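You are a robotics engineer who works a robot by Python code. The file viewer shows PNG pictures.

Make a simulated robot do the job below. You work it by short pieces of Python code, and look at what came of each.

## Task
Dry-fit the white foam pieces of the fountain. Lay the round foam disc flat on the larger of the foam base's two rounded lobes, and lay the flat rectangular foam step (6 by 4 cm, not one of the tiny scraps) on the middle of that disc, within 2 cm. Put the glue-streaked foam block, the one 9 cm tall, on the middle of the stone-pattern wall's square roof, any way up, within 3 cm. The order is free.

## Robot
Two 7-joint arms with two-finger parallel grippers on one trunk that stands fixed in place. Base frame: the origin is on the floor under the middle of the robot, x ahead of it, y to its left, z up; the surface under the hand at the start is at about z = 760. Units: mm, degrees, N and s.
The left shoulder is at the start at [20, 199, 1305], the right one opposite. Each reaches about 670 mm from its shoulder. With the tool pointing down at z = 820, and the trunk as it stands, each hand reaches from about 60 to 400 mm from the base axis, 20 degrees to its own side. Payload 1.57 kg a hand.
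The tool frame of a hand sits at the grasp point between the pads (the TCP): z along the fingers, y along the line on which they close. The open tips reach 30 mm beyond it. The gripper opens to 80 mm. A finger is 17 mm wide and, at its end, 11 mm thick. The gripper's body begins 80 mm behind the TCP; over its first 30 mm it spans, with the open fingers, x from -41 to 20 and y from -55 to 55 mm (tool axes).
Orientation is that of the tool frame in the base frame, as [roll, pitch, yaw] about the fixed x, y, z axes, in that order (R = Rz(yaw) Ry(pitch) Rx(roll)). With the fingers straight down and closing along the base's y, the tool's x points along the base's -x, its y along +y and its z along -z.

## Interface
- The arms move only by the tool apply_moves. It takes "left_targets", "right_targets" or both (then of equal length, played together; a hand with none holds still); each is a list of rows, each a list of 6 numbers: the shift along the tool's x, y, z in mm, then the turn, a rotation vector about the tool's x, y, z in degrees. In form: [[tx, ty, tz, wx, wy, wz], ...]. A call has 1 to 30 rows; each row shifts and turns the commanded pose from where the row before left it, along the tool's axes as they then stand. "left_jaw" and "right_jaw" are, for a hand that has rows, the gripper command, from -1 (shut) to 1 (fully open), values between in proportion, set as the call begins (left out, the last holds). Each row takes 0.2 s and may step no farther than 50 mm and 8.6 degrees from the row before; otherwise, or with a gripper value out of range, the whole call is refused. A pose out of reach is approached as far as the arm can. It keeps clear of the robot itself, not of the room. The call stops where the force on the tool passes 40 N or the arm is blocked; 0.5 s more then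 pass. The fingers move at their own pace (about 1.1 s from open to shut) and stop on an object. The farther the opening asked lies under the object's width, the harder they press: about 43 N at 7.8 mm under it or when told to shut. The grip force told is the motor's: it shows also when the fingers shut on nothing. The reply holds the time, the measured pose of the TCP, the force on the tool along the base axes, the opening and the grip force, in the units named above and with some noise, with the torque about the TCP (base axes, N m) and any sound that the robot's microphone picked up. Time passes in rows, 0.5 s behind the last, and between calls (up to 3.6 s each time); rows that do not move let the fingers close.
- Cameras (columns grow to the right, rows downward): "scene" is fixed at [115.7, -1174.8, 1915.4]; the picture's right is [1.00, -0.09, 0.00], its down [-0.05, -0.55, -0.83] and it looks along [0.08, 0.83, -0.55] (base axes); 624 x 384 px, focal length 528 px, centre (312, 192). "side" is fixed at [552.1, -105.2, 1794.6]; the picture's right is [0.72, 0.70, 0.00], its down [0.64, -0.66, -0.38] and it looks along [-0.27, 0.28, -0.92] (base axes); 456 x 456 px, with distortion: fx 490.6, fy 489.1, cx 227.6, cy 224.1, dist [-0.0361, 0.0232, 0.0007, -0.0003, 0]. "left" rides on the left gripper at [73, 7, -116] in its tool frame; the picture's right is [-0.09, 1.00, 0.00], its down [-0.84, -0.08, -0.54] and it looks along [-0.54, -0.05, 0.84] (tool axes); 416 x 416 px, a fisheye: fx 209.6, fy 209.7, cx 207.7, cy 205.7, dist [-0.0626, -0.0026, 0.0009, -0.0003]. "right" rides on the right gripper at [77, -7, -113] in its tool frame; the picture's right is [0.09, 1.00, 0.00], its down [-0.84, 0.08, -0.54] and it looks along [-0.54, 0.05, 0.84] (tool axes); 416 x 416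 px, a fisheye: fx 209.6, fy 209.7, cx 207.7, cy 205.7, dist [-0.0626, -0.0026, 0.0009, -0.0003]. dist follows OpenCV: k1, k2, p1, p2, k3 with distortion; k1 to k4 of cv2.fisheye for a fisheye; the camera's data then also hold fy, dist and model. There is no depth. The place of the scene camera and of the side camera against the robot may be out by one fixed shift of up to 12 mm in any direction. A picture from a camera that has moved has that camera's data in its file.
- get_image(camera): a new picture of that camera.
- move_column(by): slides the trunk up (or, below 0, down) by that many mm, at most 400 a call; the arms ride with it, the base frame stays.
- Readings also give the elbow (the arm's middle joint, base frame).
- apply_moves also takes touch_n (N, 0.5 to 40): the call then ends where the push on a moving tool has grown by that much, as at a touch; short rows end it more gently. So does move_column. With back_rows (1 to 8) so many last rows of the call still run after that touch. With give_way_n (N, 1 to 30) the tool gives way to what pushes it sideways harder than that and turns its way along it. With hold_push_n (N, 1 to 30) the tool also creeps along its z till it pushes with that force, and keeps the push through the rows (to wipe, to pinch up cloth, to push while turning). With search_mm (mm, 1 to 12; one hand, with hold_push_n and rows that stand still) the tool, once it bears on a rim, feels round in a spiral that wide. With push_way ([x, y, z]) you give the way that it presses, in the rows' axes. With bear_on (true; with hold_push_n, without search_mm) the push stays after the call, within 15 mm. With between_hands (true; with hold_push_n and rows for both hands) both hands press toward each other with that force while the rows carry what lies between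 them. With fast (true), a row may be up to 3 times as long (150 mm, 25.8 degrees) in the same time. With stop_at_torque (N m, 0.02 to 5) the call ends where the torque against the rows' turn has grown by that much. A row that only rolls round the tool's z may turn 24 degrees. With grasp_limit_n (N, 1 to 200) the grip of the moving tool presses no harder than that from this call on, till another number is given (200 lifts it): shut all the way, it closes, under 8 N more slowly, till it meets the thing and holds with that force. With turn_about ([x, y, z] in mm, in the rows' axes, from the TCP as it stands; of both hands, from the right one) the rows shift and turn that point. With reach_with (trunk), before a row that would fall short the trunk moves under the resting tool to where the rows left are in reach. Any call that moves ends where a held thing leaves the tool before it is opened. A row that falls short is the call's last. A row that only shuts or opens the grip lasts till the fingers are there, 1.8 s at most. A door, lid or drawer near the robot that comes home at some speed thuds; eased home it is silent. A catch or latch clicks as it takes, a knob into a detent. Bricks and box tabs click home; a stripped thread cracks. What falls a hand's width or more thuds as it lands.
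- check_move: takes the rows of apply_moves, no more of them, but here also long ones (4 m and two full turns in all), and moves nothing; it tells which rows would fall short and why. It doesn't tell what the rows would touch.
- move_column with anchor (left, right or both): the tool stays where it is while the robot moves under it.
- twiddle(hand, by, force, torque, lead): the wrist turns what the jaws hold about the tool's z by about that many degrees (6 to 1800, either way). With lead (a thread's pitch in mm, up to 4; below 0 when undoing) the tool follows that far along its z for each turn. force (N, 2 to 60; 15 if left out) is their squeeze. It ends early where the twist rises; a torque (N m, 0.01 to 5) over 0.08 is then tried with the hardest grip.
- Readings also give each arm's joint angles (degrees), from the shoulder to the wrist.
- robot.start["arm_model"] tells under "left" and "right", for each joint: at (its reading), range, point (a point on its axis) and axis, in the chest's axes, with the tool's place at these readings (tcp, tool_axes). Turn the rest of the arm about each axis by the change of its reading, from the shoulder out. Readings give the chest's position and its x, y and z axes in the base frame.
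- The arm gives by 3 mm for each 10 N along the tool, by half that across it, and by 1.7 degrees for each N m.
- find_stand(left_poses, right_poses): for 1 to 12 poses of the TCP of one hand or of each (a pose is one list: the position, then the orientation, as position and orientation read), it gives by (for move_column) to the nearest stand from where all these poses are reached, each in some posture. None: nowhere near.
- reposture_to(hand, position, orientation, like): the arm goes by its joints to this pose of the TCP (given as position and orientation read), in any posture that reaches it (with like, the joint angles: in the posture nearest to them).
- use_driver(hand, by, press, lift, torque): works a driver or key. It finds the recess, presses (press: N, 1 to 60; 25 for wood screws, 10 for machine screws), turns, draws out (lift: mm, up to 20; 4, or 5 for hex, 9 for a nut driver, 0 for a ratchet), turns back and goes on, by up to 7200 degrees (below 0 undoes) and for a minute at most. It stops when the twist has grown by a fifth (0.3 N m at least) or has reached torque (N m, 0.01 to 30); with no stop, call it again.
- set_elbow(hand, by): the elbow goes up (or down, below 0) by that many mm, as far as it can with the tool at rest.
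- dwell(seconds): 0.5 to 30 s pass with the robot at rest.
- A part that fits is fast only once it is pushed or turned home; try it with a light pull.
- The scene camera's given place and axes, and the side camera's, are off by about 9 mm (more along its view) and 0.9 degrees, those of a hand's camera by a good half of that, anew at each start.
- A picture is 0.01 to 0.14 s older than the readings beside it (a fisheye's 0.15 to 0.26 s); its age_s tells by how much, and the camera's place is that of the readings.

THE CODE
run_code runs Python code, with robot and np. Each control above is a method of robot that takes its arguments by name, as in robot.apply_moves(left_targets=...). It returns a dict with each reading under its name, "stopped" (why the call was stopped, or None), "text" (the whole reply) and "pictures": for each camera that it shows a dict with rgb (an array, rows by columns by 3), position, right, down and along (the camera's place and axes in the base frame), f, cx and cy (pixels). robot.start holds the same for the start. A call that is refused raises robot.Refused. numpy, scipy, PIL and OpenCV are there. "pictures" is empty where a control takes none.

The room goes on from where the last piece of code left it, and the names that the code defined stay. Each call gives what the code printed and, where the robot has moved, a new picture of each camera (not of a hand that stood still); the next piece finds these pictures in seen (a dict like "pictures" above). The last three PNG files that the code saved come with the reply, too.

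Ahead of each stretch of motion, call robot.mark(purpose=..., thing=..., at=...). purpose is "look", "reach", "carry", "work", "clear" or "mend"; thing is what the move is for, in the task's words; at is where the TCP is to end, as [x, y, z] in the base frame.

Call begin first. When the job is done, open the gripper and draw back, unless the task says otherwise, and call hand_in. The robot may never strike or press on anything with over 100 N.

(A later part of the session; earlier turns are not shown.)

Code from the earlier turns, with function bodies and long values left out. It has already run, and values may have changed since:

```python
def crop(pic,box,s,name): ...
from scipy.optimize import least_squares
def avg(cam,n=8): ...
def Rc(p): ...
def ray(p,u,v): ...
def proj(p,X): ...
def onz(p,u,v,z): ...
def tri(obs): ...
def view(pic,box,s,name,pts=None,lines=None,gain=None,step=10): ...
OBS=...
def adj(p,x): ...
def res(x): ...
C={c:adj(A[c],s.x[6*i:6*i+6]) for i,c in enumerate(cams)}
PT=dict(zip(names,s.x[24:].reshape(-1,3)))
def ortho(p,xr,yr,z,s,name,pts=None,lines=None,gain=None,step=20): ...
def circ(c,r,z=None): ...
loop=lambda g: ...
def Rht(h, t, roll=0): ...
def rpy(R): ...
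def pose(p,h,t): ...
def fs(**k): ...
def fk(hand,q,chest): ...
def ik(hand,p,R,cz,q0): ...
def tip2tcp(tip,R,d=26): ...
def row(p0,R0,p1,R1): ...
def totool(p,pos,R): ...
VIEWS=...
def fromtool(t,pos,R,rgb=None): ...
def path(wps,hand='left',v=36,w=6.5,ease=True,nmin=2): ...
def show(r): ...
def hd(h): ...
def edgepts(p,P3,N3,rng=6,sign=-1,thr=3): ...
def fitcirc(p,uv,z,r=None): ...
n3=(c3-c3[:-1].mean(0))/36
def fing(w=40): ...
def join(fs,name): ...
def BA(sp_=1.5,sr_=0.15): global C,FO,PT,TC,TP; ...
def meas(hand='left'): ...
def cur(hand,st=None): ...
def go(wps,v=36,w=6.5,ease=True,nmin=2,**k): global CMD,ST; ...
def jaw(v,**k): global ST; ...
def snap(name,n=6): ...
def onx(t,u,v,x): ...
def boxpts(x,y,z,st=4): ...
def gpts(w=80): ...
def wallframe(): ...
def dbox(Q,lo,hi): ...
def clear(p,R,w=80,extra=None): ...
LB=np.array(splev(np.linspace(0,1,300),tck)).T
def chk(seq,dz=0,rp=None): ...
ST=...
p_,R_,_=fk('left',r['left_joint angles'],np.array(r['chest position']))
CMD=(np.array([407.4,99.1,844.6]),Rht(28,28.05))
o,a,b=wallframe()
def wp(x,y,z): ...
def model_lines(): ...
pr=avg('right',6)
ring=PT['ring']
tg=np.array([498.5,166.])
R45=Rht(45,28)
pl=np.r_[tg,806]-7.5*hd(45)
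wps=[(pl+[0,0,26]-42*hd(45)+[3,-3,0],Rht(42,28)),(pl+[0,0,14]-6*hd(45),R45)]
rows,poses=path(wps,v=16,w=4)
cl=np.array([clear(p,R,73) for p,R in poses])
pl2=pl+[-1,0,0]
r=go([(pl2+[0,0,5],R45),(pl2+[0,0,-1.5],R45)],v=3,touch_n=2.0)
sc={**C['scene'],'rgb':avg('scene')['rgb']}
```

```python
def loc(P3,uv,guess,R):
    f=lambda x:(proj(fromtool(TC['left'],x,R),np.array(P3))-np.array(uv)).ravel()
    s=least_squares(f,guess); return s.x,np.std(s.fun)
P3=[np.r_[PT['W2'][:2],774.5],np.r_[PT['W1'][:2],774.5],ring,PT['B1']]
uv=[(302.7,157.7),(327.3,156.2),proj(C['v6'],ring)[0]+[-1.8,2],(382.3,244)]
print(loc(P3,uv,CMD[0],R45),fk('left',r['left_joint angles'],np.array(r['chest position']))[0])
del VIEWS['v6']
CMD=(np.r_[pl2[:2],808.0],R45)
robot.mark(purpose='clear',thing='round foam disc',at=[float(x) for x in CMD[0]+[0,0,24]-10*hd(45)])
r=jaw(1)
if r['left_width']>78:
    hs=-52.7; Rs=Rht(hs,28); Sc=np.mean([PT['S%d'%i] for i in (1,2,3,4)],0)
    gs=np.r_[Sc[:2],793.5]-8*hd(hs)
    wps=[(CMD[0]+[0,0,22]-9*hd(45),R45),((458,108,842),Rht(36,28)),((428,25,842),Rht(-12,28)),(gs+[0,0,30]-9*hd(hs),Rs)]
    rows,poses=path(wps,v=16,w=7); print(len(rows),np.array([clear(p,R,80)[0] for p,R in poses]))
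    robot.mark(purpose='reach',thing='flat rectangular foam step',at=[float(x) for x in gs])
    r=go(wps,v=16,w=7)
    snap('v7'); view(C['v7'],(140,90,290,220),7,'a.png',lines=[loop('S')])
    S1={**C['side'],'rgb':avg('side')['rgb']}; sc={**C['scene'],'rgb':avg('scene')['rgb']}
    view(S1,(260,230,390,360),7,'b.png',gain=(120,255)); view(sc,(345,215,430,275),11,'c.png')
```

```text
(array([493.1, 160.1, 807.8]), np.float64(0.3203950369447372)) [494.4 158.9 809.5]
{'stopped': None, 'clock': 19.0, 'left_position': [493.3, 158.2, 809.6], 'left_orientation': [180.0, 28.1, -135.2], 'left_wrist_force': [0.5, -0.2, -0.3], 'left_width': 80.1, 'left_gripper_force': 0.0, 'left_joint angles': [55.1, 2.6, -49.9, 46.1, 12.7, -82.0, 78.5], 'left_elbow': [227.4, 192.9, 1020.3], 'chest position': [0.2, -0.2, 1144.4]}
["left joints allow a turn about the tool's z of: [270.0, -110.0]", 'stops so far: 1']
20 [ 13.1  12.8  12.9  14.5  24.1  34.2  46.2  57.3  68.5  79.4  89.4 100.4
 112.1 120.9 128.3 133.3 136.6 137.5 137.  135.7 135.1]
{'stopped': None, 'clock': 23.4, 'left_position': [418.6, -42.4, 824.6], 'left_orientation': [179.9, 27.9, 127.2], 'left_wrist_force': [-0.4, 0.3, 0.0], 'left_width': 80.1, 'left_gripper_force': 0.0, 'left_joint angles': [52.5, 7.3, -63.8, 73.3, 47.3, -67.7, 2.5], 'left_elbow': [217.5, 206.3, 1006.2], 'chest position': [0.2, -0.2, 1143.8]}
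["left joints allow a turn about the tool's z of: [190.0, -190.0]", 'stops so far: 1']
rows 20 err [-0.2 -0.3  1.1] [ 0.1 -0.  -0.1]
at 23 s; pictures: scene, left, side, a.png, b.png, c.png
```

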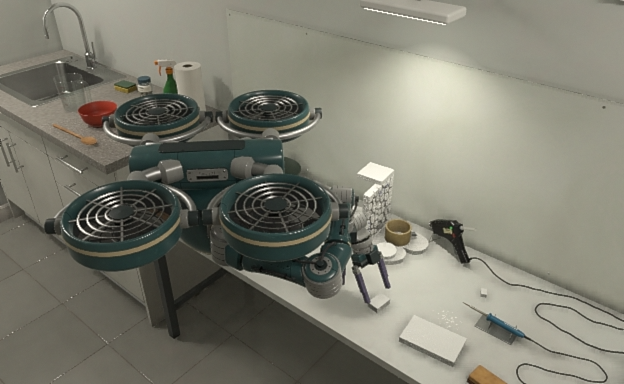

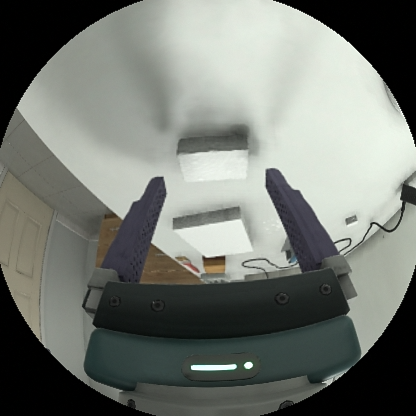

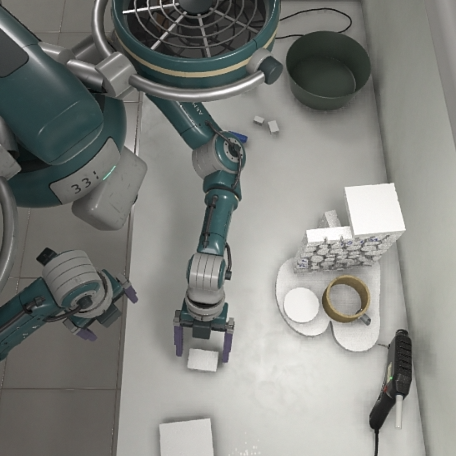

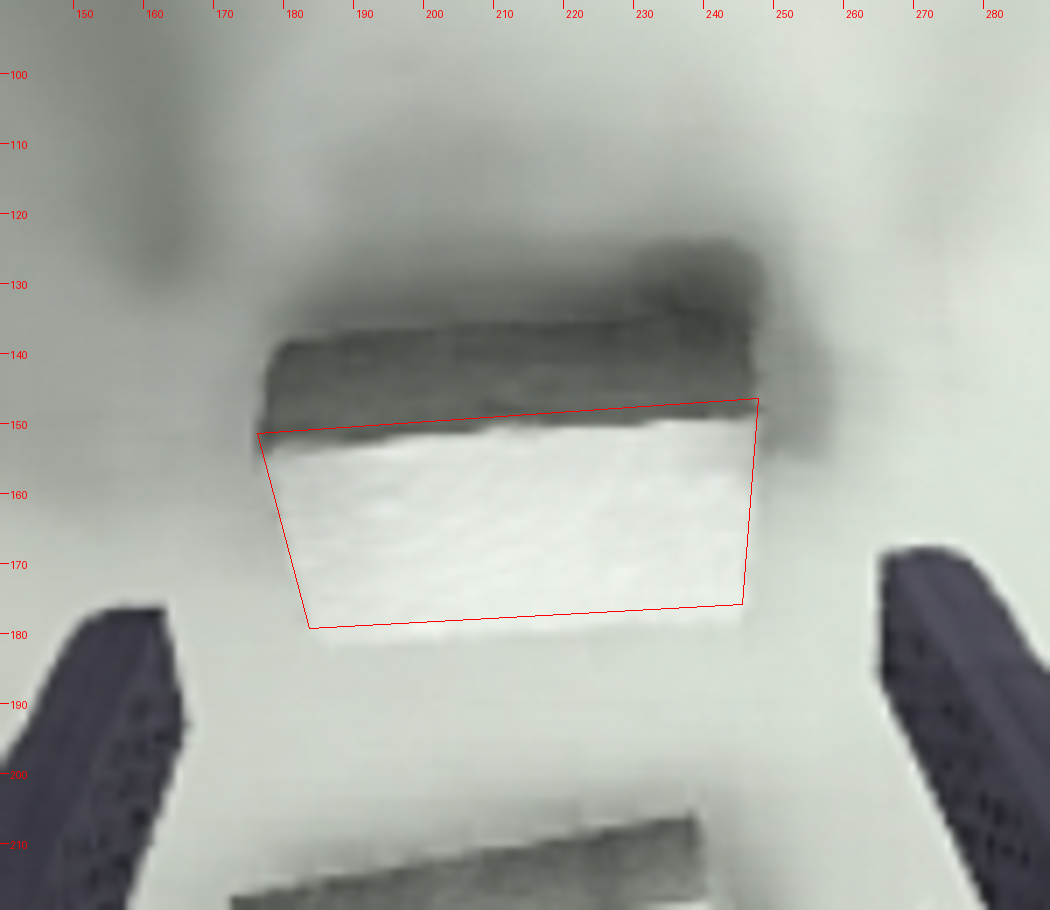

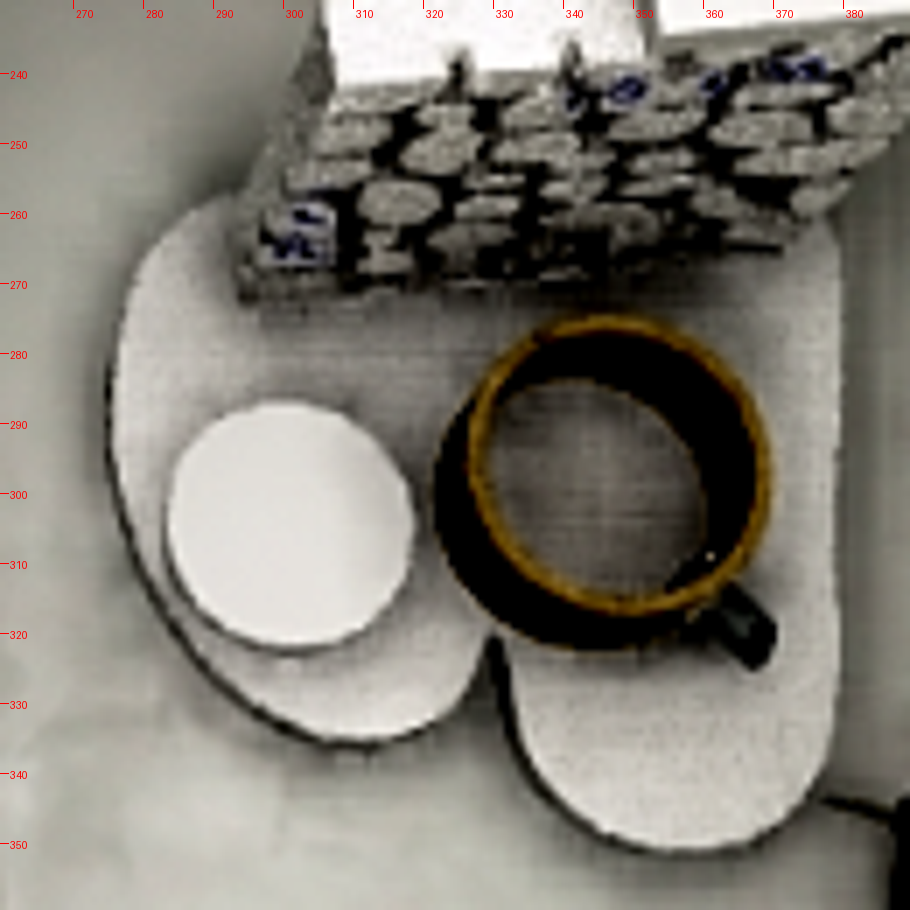

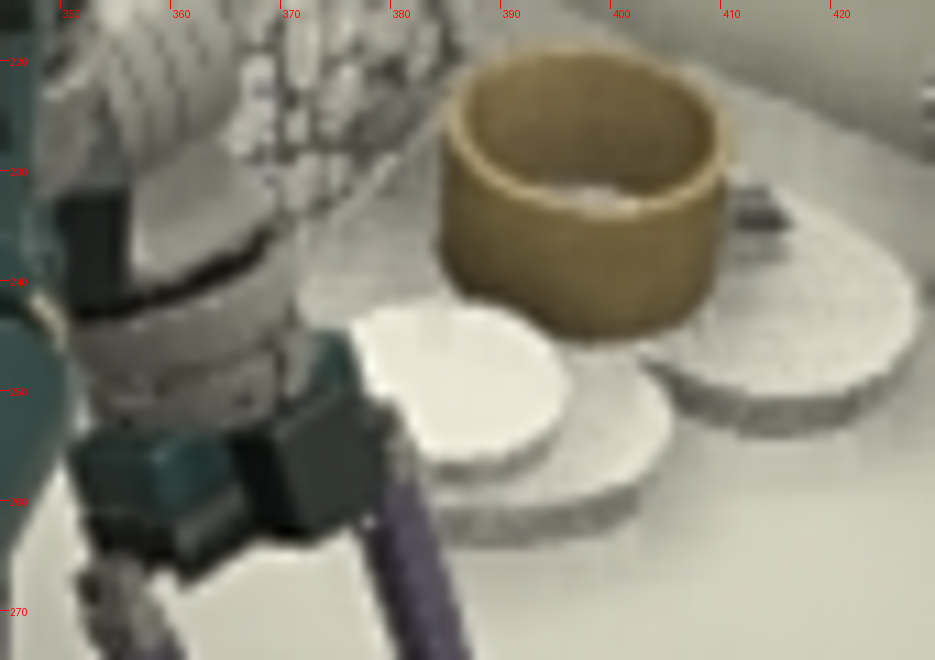

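```python
x,e=loc([PT['S%d'%i] for i in (1,2,3,4)]+[PT['L2']],[(176.8,154.5),(247.8,148.7),(245.6,178.3),(184,181.7),(240.5,218.2)],CMD[0],Rs); print(x-CMD[0],e)
D2=np.array([499,165,787.]); uvs=edgepts(S1,circ(D2,36.5),n3,rng=5); xd,_=fitcirc(S1,uvs,787); print('disc',xd); D2[:2]=xd[:2]
d=np.clip(x-CMD[0],-2,2)
g2=gs-d*[1,1,.5]
r=go([(g2+[0,0,13]-3*hd(hs),Rs),(g2,Rs)],v=5,touch_n=4)
if r['stopped'] is None:
    r=jaw(-1,grasp_limit_n=10)
snap('v8'); view(C['v8'],(140,120,290,230),7,'a.png',lines=[loop('S')]); del VIEWS['v8']
```

```text
[-1.6  2.4 -0.4] 0.3759518330610427
disc [495.9 165.2  36.6]
{'stopped': None, 'clock': 25.7, 'left_position': [425.7, -52.7, 795.8], 'left_orientation': [180.0, 27.9, 127.3], 'left_wrist_force': [0.1, -0.2, -0.1], 'left_width': 80.1, 'left_gripper_force': 0.0, 'left_joint angles': [51.4, 2.5, -64.6, 62.3, 46.7, -61.4, -1.7], 'left_elbow': [217.9, 188.1, 1002.3], 'chest position': [0.2, -0.2, 1143.8]}
["left joints allow a turn about the tool's z of: [180.0, -180.0]", 'stops so far: 1']
rows 9 err [-0.2 -1.4  2.1] [ 0.1  0.1 -0. ]
{'stopped': None, 'clock': 27.7, 'left_position': [425.6, -52.7, 795.8], 'left_orientation': [180.0, 27.9, 127.3], 'left_wrist_force': [-0.7, 0.8, -0.2], 'left_width': 58.7, 'left_gripper_force': 8.7, 'left_joint angles': [51.4, 2.5, -64.6, 62.4, 46.6, -61.4, -1.7], 'left_elbow': [217.9, 188.1, 1002.3], 'chest position': [0.2, -0.2, 1143.8]}
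["left joints allow a turn about the tool's z of: [180.0, -180.0]", 'stops so far: 1']
at 28 s; pictures: scene, left, side, a.png
```

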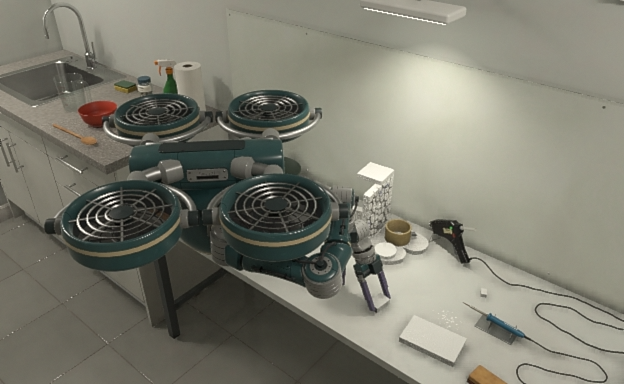

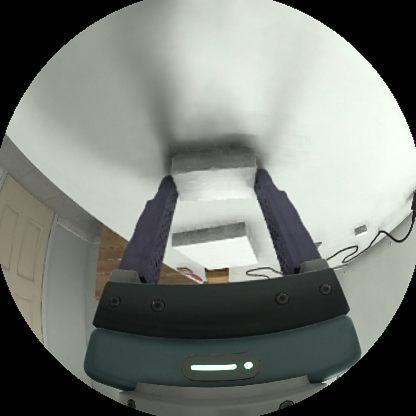

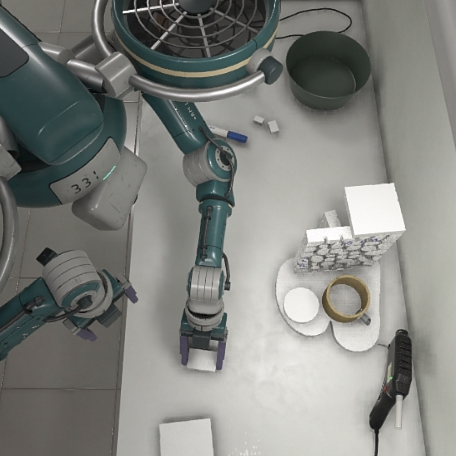

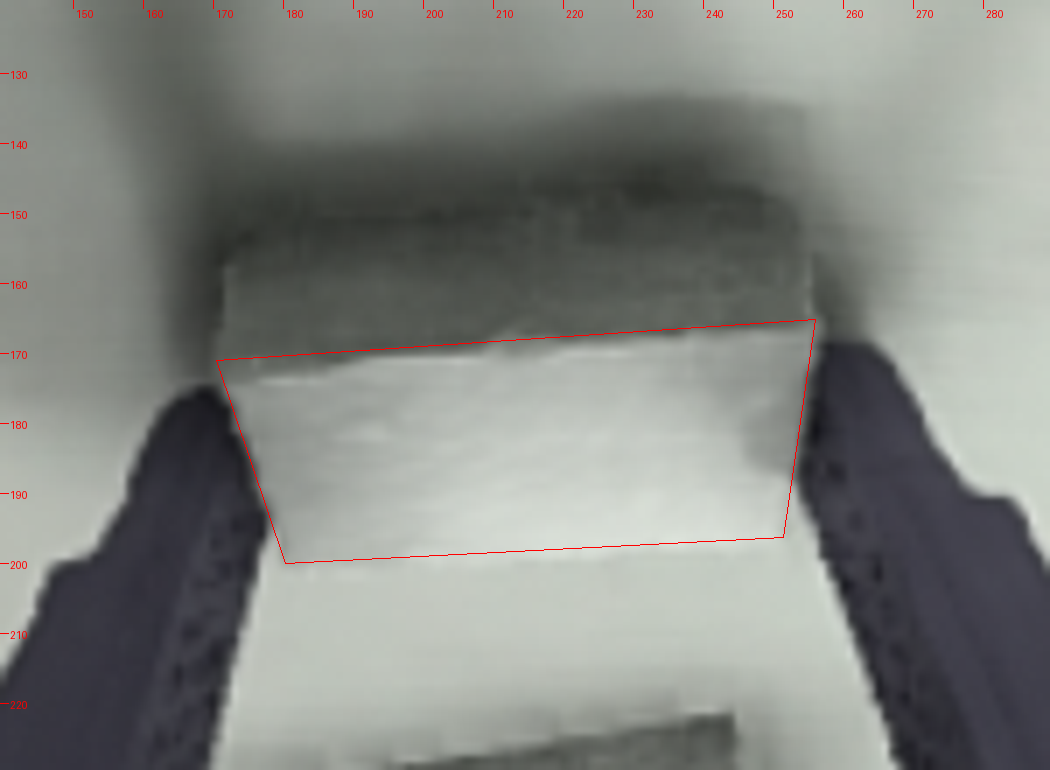

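```python
ps=np.r_[497,165,822.]-8.5*hd(45)
robot.mark(purpose='carry',thing='flat rectangular foam step',at=[float(x) for x in ps])
wps=[(CMD[0]+[-1,3,22],Rht(hs+1,28)),((430,30,846),Rht(-10,28)),((458,115,850),Rht(38,28)),(ps+[0,0,10]-2*hd(45),R45)]
rows,poses=path(wps,v=17,w=7); cl=np.array([clear(p,R,60)[0] for p,R in poses]); print(len(rows),cl)
if cl.min()>11:
    r=go(wps,v=17,w=7)
    if r and r['stopped'] is None:
        r=go([(ps+[0,0,-1.5],R45)],v=2,ease=False,touch_n=2.0)
    snap('v9'); view(C['v9'],(130,90,390,290),4,'a.png',lines=model_lines()+[circ(D2,36.5)]); del VIEWS['v9']
    sc={**C['scene'],'rgb':avg('scene')['rgb']}; view(sc,(345,215,430,275),11,'c.png')
```

```text
21 [133.2 134.8 137.4 138.3 138.7 138.2 136.5 134.3 128.3 119.6 111.1 104.
  94.9  84.9  74.5  63.7  53.3  43.3  35.2  27.   23.9  23.4]
{'stopped': None, 'clock': 32.4, 'left_position': [489.5, 155.6, 833.3], 'left_orientation': [179.9, 27.8, -135.3], 'left_wrist_force': [0.3, 0.5, 0.7], 'left_width': 58.7, 'left_gripper_force': 7.4, 'left_joint angles': [55.3, 3.7, -47.7, 53.1, 12.2, -88.6, 77.5], 'left_elbow': [228.7, 196.2, 1023.7], 'chest position': [-0.4, 0.2, 1144.4]}
["left joints allow a turn about the tool's z of: [270.0, -120.0]", 'stops so far: 1']
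rows 21 err [-0.1 -2.   1.3] [-0.1  0.2 -0.3]
{'stopped': "stopped in row 6 (left hand): the force on the tool changed by as much as was asked; the commanded pose now lies on the row's line, as far along as the tool got", 'clock': 34.1, 'left_position': [491.1, 156.8, 827.5], 'left_orientation': [179.9, 27.8, -135.3], 'left_wrist_force': [0.0, -0.5, 1.1], 'left_width': 58.7, 'left_gripper_force': 8.4, 'left_joint angles': [54.9, 3.6, -47.7, 51.8, 11.9, -87.2, 77.4], 'left_elbow': [224.8, 195.6, 1023.4], 'chest position': [-0.3, 0.2, 1144.4]}
["left joints allow a turn about the tool's z of: [270.0, -110.0]", 'stops so far: 1', "stopped in row 6 (left hand): the force on the tool changed by as much as was asked; the commanded pose now lies on the row's line, as far along as the tool got"]
rows 6 err [ 0.1 -2.2  7. ] [-0.1  0.2 -0.3]
at 34 s; pictures: scene, left, side, a.png, c.png
```

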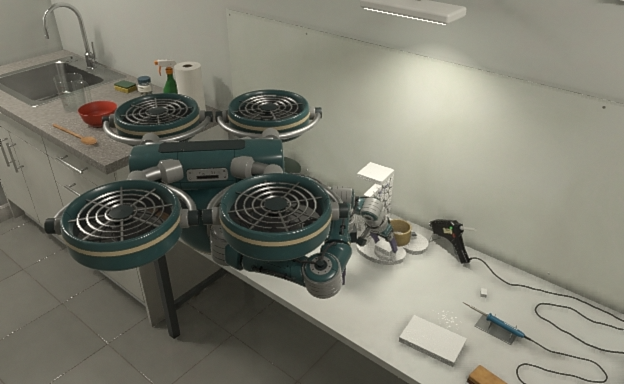

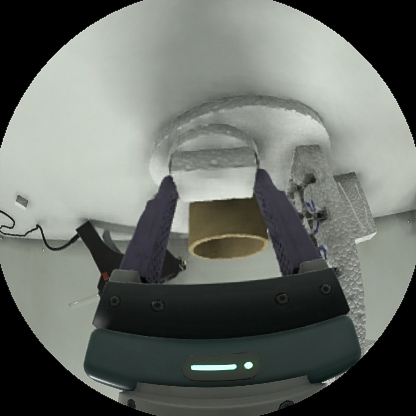

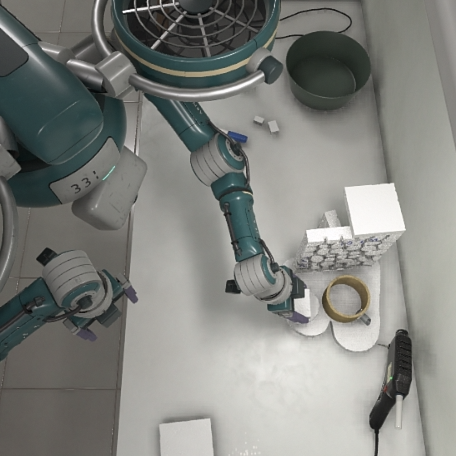

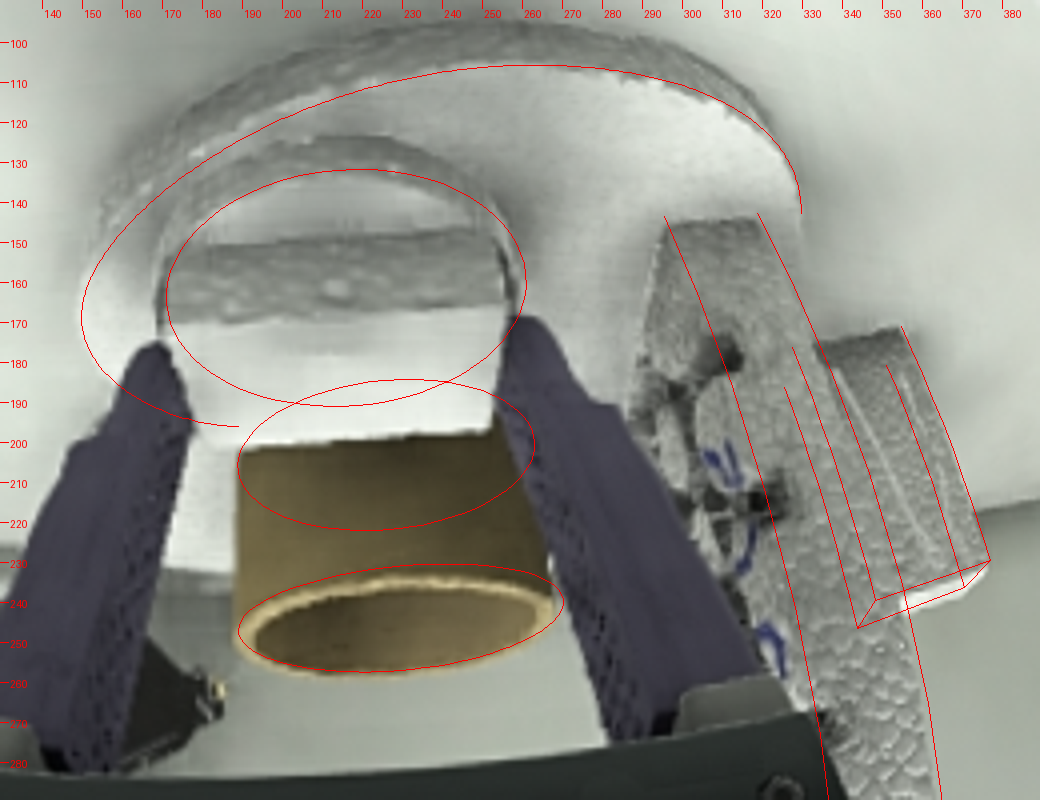

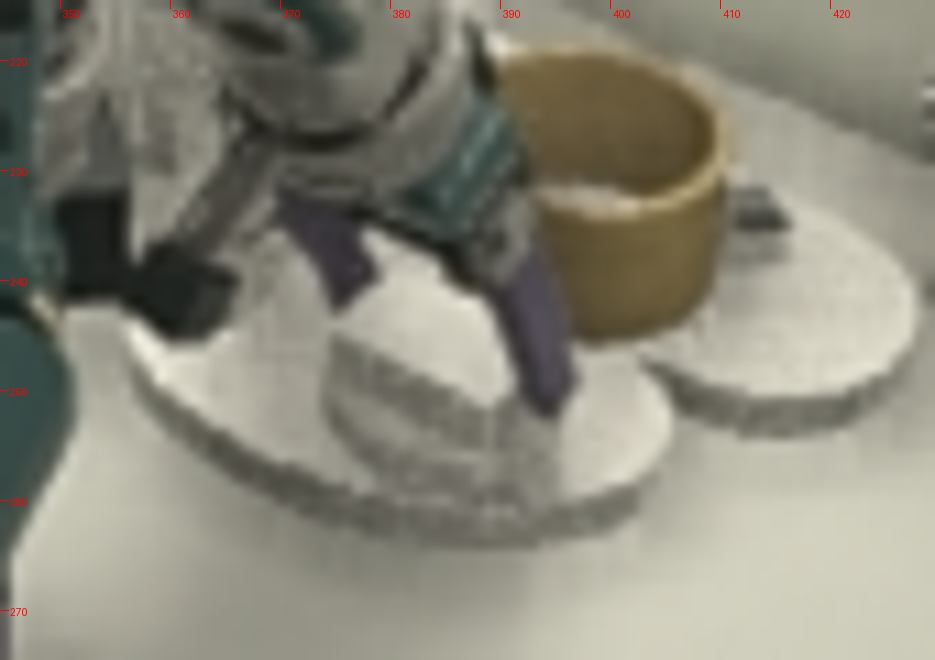

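```python
x,e=loc(P3,[(295,145),(318,143.6),proj(C['v9'],ring)[0]+[-1.6,1.7],(376.8,231)],CMD[0],CMD[1]); print(x,e)
CMD=(np.array([490.5,158.5,825.8]),R45)
Bc=np.mean([PT['B%d'%i] for i in (1,2,3,4)],0); hb=-31; TB=42; Rb=Rht(hb,TB)
gb=np.r_[Bc[:2],828]-8*hd(hb)
def cblock(p,R,w):
    Q=gpts(w)@R.T+p-np.r_[Bc[:2],0]; W=np.c_[Q@hd(hb),Q@hd(hb+90),Q[:,2]]
    return dbox(W,(-23,-12.5,758),(23,12.5,846))
pre=gb-52*hd(hb)+[0,0,22]
wps=[(CMD[0]+[0,0,22]-10*hd(45),R45),((452,118,862),Rht(36,28)),((385,138,872),Rht(12,28)),((348,225,880),Rht(-10,32)),((350,320,874),Rht(-25,39)),(pre,Rb)]
rows,poses=path(wps,v=24,w=6); print(len(rows))
print(np.array([np.r_[clear(p,R,70),cblock(p,R,70),np.linalg.norm((p-210*R[:,2])[:2])] for p,R in poses]).T.round())
print(robot.check_move(left_targets=rows)['text'])
q=np.array(ST['left_joint angles'])
for p,R in poses[::3]+[(gb,Rb)]:
    q,e,el,wr=ik('left',p,R,1144.4,q); print(q.round(),el.round(),wr.round())
print(clear(gb,Rb,70),cblock(gb,Rb,70))
```

```text
[490.1 157.9 825.6] 0.27048212478946926
19
[[ 18.  18.  19.  33.  39.  39.  40.  43.  43.  39.  39.  46.  56.  60.
   62.  71.  82.  90.  91.  91.]
 [100.  98. 100. 120. 132. 136. 139. 141. 140. 133. 121. 106.  89.  74.
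   65.  66.  74.  78.  79.  80.]
 [ 36.  39.  48.  70.  87.  97. 107. 116. 122. 127. 131. 135. 137. 139.
  143. 149. 157. 157. 151. 148.]
 [ 35.  45.  59.  67.  72.  75.  77.  79.  82.  84.  87.  89.  90.  89.
   88.  87.  84.  77.  67.  61.]
 [108. 109. 114. 132. 141. 139. 136. 132. 129. 119. 104.  86.  67.  47.
   28.  17.  20.  19.  20.  25.]
 [430. 428. 419. 397. 374. 354. 335. 320. 311. 308. 312. 324. 344. 367.
  392. 418. 443. 470. 492. 503.]]
every row is in reach
[ 55.   4. -48.  52.  12. -87.  78.] [ 226.  195. 1020.] [ 421.   89. 1011.]
[ 52.   5. -49.  69.  12. -99.  78.] [ 220.  202. 1011.] [ 392.   64. 1043.]
[  44.   18.  -51.  100.   18. -105.   71.] [194. 252. 987.] [ 324.   85. 1054.]
[  36.   35.  -48.  122.   28. -100.   60.] [156. 321. 988.] [ 271.  145. 1059.]
[ 25.  66. -40. 131.  43. -72.  45.] [  86.  410. 1049.] [ 238.  248. 1058.]
[ 19.  89. -44. 119.  64. -33.  19.] [  46.  438. 1128.] [ 231.  349. 1043.]
[ 10.  84. -35.  96. 108. -29. -40.] [  48.  435. 1107.] [ 249.  425. 1013.]
[ 26.  66. -41.  81.  95. -38. -39.] [  87.  410. 1050.] [300. 407. 984.]
[39.3 52.9 96.6 39.3] 22.499999999999957
at 34 s; pictures: scene, side
```

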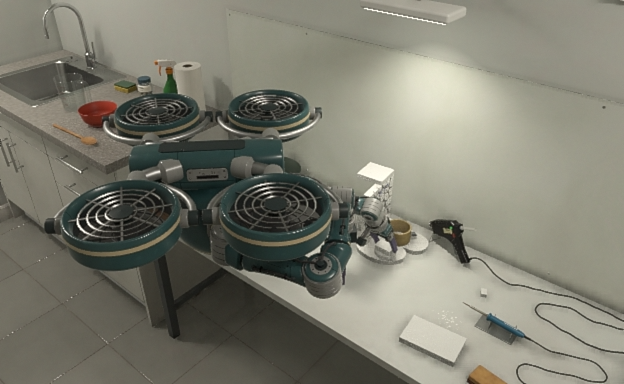

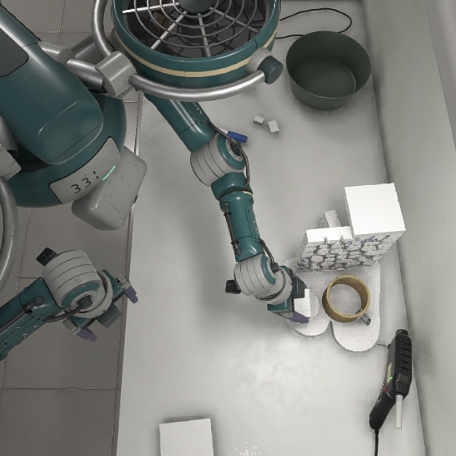

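```python
wps[3]=((342,225,880),Rht(-10,31)); wps[4]=((340,324,880),Rht(-25,38))
rows,poses=path(wps,v=22,w=6); print(len(rows),np.array([np.r_[clear(p,R,70),cblock(p,R,70)] for p,R in poses]).min(0))
robot.mark(purpose='clear',thing='flat rectangular foam step',at=[float(x) for x in wps[0][0]])
r=jaw(0.75)
if r['left_width']>67:
    robot.mark(purpose='reach',thing='glue-streaked foam block',at=[float(x) for x in gb])
    r=go(wps,v=22,w=6)
    snap('v10'); view(C['v10'],(130,70,310,290),5,'a.png',lines=model_lines())
    S1={**C['side'],'rgb':avg('side')['rgb']}; sc={**C['scene'],'rgb':avg('scene')['rgb']}
    view(S1,(260,130,410,360),5,'b.png',gain=(80,255)); view(sc,(330,150,430,275),9,'c.png')
```

```text
21 [18.4 71.6 36.2 35.1 22.4]
{'stopped': None, 'clock': 34.9, 'left_position': [491.1, 156.7, 827.4], 'left_orientation': [179.8, 27.9, -134.9], 'left_wrist_force': [0.4, 0.6, 0.0], 'left_width': 69.7, 'left_gripper_force': 0.0, 'left_joint angles': [55.1, 3.2, -47.6, 51.2, 11.7, -87.1, 77.8], 'left_elbow': [225.7, 193.2, 1020.9], 'chest position': [-0.4, 0.2, 1144.4]}
["left joints allow a turn about the tool's z of: [270.0, -110.0]", 'stops so far: 1']
{'stopped': None, 'clock': 39.6, 'left_position': [377.6, 362.5, 851.8], 'left_orientation': [-179.7, 42.0, 149.2], 'left_wrist_force': [-0.8, 0.4, -0.2], 'left_width': 69.7, 'left_gripper_force': 0.1, 'left_joint angles': [7.2, 78.9, -28.1, 90.3, 108.7, -34.4, -45.0], 'left_elbow': [49.2, 432.4, 1090.2], 'chest position': [-0.4, 0.2, 1144.4]}
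["left joints allow a turn about the tool's z of: [130.0, -220.0]", 'stops so far: 1']
rows 21 err [1.9 0.9 1.8] [-0.2  0.1 -0. ]
at 40 s; pictures: scene, left, side, a.png, b.png, c.png
```

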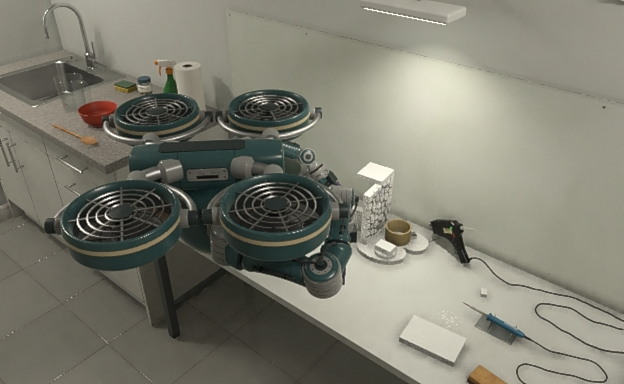

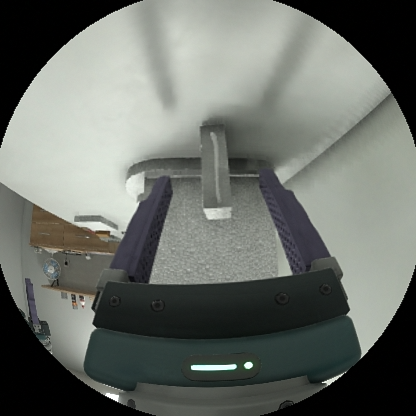

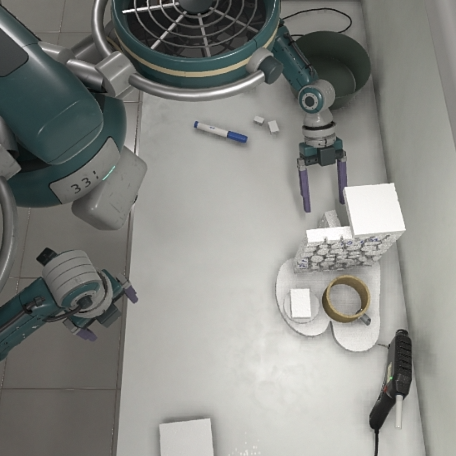

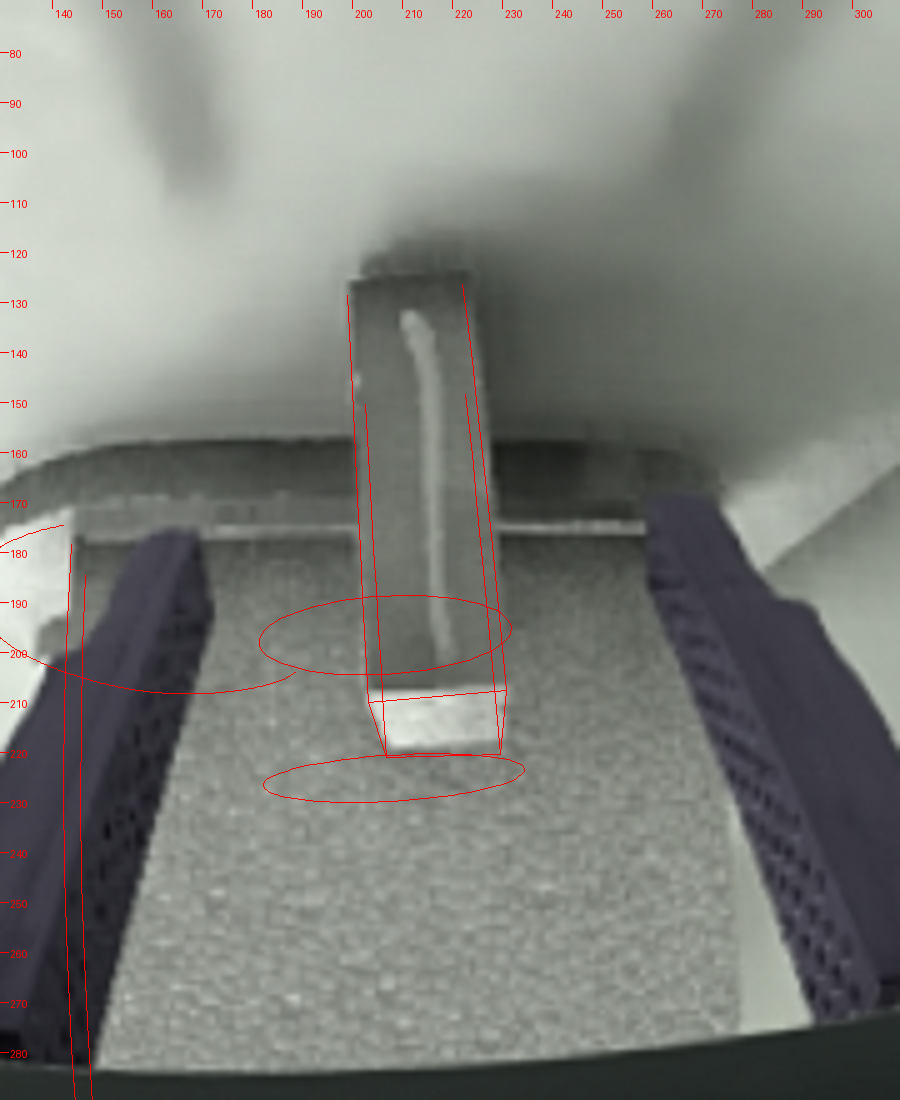

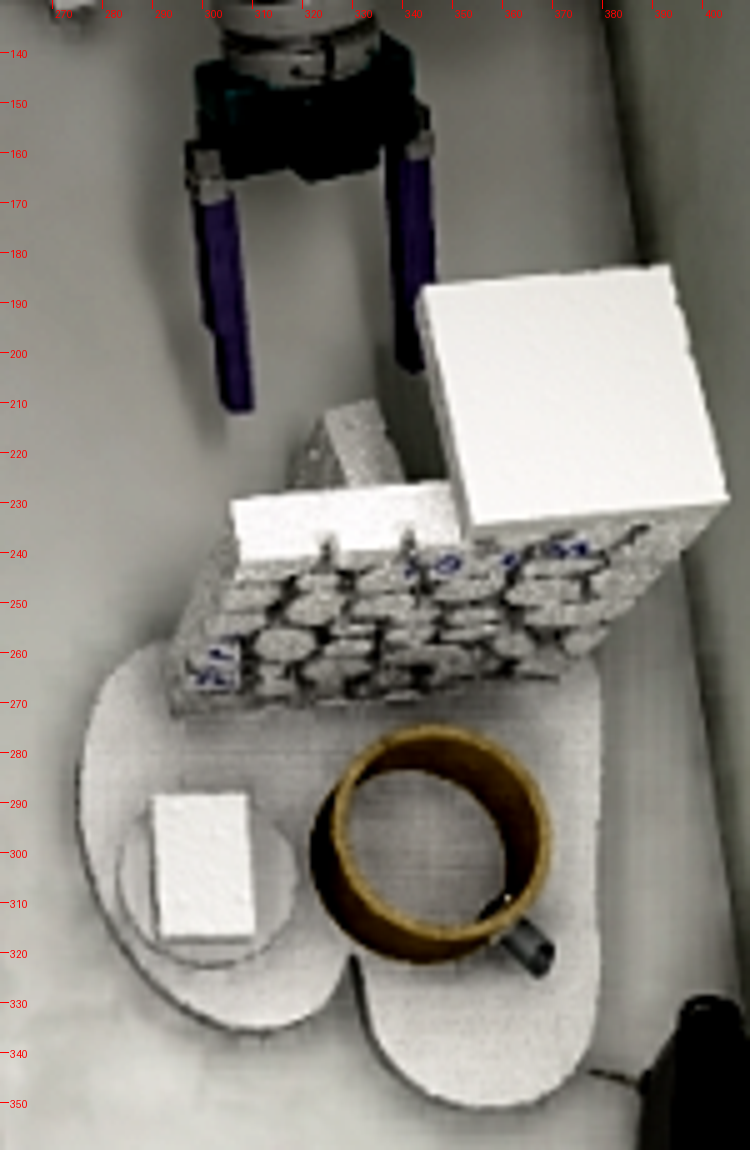

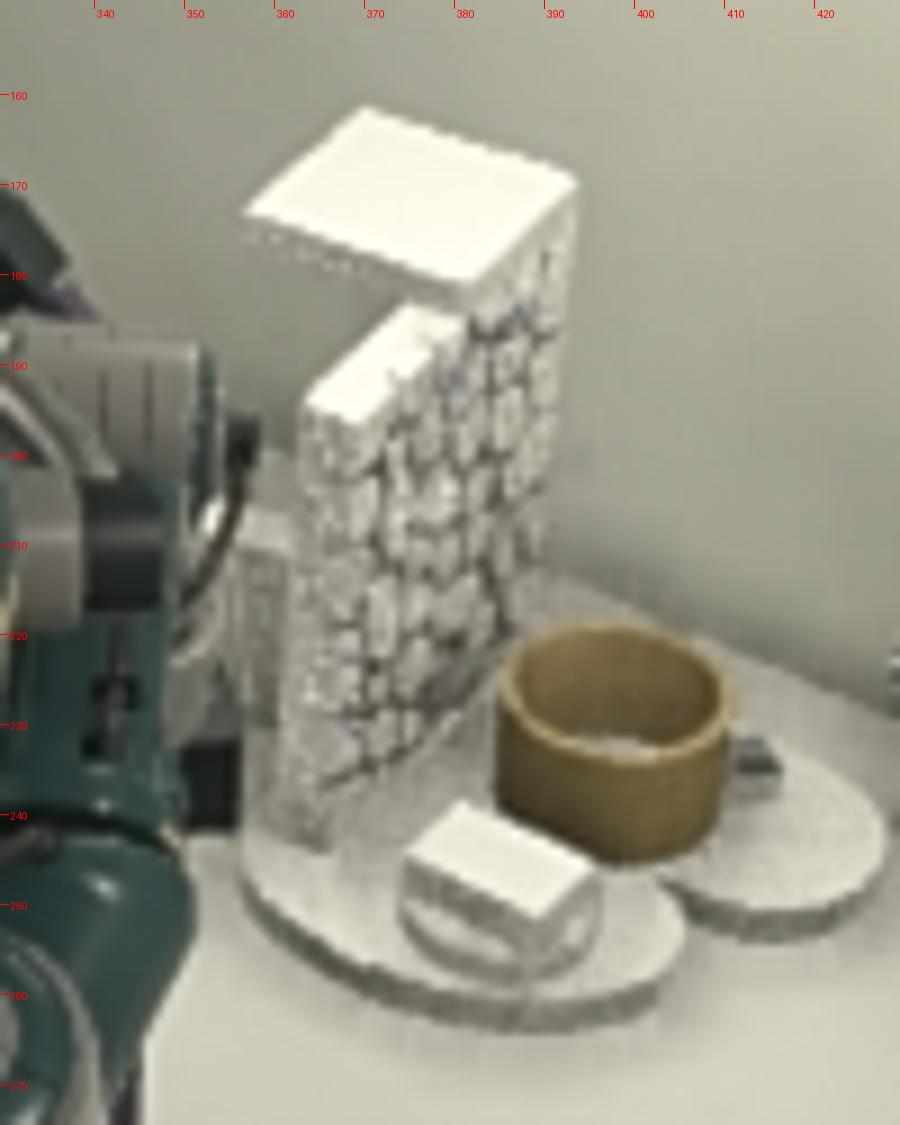

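```python
Bp=[PT['B%d'%i] for i in (1,2,3,4)]
x,e=loc(Bp+[np.r_[Bp[0][:2],758.3],np.r_[Bp[1][:2],758.3]],[(203.2,207.8),(231.4,206.3),(229.6,218),(206.3,219.5),(199.3,125.6),(223,123.8)],CMD[0],Rb); d=x-CMD[0]; print(d,e)
g3=gb-np.clip(d,-2,2)*[1,1,0]
r=go([(g3,Rb)],v=13,left_jaw=0.25)
snap('v11'); view(C['v11'],(160,90,280,290),5,'a.png',lines=model_lines())
print('lateral',(Bc-(g3+d))@hd(hb+90))
```

```text
[ 1.8 -1.6  1.2] 0.4473274295290366
{'stopped': None, 'clock': 41.3, 'left_position': [418.9, 335.2, 829.5], 'left_orientation': [-179.8, 41.7, 149.0], 'left_wrist_force': [-0.8, -0.5, 0.1], 'left_width': 51.7, 'left_gripper_force': 0.0, 'left_joint angles': [22.3, 63.8, -34.0, 81.2, 92.4, -41.8, -38.5], 'left_elbow': [84.9, 406.1, 1041.2], 'chest position': [-0.4, 0.2, 1144.4]}
["left joints allow a turn about the tool's z of: [130.0, -210.0]", 'stops so far: 1']
rows 6 err [ 0.4 -1.2  1.5] [ 0.   0.3 -0.1]
lateral 6.236426386035666e-16
at 41 s; pictures: scene, left, side, a.png
```

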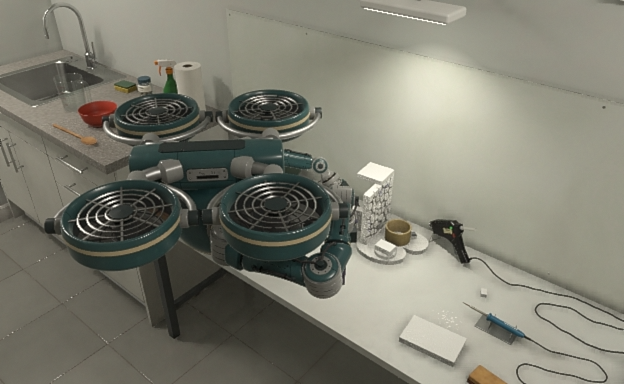

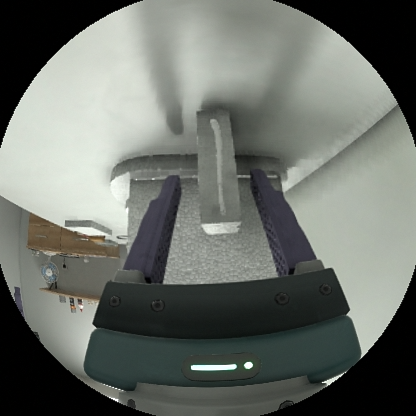

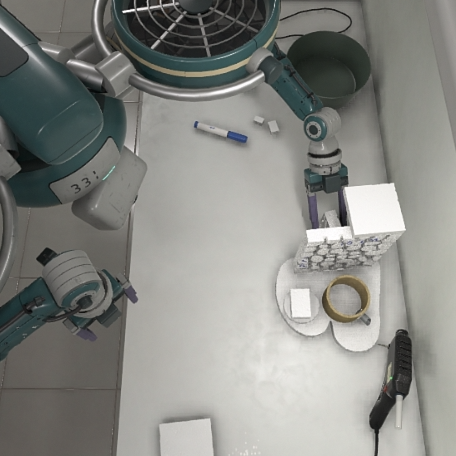

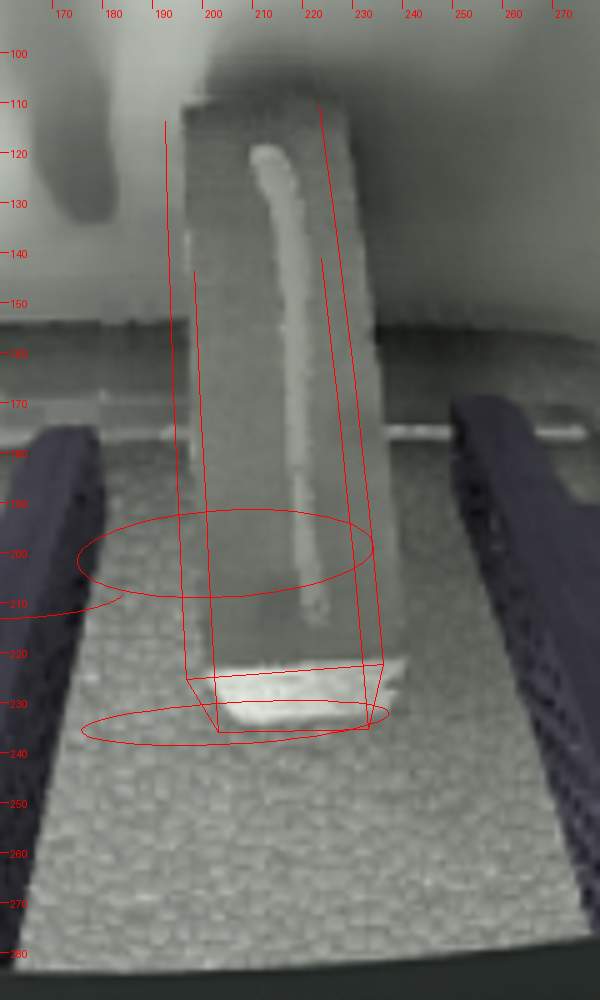

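```python
x,e=loc(Bp+[np.r_[Bp[0][:2],758.3],np.r_[Bp[1][:2],758.3]],[(201,223.5),(241,221),(237.5,233),(206.5,234.5),(196.3,110.5),(228,108)],CMD[0],Rb); d11=x-CMD[0]; print(d11,e)
r=jaw(-1,grasp_limit_n=10)
snap('v12'); view(C['v12'],(160,90,280,290),5,'a.png'); del VIEWS['v12']
zg=r['left_position'][2]
o,a,b=wallframe(); Rc_=np.mean([PT['R%d'%i] for i in (1,2,3,4)],0)
tb=Rc_[:2]-6*b
pb=np.r_[tb,828+Rc_[2]-758.3]-8*hd(hb)-d11*[1,1,0]; print(Rc_,pb)
BP=boxpts((-23,23),(-12.5,12.5),(758.3,845)); BP=np.r_[Bc[:2],0]+BP[:,:1]*hd(hb)+BP[:,1:2]*hd(hb+90)+BP[:,2:]*[0,0,1]; BP=(BP-CMD[0])@Rb
wps=[(CMD[0]+[-5,5,16],Rb),((392,385,890),Rb),((398,400,985),Rb),((408,394,1070),Rht(-33,TB)),((440,368,1088),Rht(-36,TB)),(pb+[0,0,14]-5*hd(-40),Rht(-38,TB))]
rows,poses=path(wps,v=24,w=6); print(len(rows))
print(np.array([np.r_[clear(p,R,25)[:2],clear(p,R,extra=BP)[:2]] for p,R in poses]).T.round())
print(robot.check_move(left_targets=rows)['text'])
q=np.array(ST['left_joint angles'])
for p,R in poses[::2]:
    q,e,el,wr=ik('left',p,R,1144.4,q); print(q.round(),el.round(),wr.round())
print('knob',tri([(C['side'],271,68),(C['scene'],318,112)]))
```

```text
[-0.  -3.5  0.6] 0.5039063293514798
{'stopped': None, 'clock': 43.5, 'left_position': [418.9, 335.1, 829.6], 'left_orientation': [-179.8, 41.8, 149.0], 'left_wrist_force': [0.0, -0.1, -0.3], 'left_width': 24.3, 'left_gripper_force': 10.1, 'left_joint angles': [22.3, 63.8, -34.0, 81.2, 92.4, -41.8, -38.5], 'left_elbow': [84.9, 406.1, 1041.2], 'chest position': [-0.4, 0.2, 1144.4]}
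["left joints allow a turn about the tool's z of: [130.0, -210.0]", 'stops so far: 1']
[483.1 333.5 992. ] [ 480.9  337.3 1061.7]
17
[[ 45.  49.  58.  77.  93.  99. 101. 102. 102. 101. 103. 111. 118. 118.
  107.  93.  81.  73.]
 [ 55.  51.  48.  56.  69.  74.  68.  53.  38.  31.  31.  44.  56.  60.
   64.  63.  57.  52.]
 [ 39.  42.  52.  71.  87.  92.  95.  96.  96.  94.  92.  90.  88.  80.
   63.  48.  36.  31.]
 [129. 120. 105.  90.  76.  60.  41.  27.  26.  24.  22.  19.  15.  16.
   24.  23.  17.  12.]]
every row is in reach
[ 22.  64. -34.  81.  93. -41. -39.] [  84.  408. 1043.] [298. 409. 984.]
[ 20.  70. -32.  85.  96. -42. -38.] [  73.  418. 1061.] [ 289.  419. 1008.]
[ 14.  78. -27.  85. 109. -43. -46.] [  58.  431. 1092.] [ 272.  453. 1039.]
[ 17.  83. -24.  86. 112. -49. -45.] [  55.  435. 1112.] [ 273.  466. 1080.]
[ 25.  84. -22.  85. 110. -58. -41.] [  57.  436. 1121.] [ 276.  472. 1128.]
[ 38.  80. -21.  83. 104. -71. -35.] [  70.  433. 1121.] [ 281.  472. 1178.]
[ 55.  74. -23.  78.  97. -85. -33.] [  97.  426. 1120.] [ 289.  471. 1223.]
[ 70.  63. -28.  70.  89. -92. -34.] [ 141.  406. 1125.] [ 323.  452. 1244.]
[ 75.  55. -32.  62.  85. -91. -36.] [ 171.  386. 1127.] [ 358.  432. 1237.]
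knob (array([ 275. ,  253.7, 1255.5]), [np.float64(1.1150852672682918), np.float64(1.1150852672682348)])
at 44 s; pictures: scene, left, side, a.png
```

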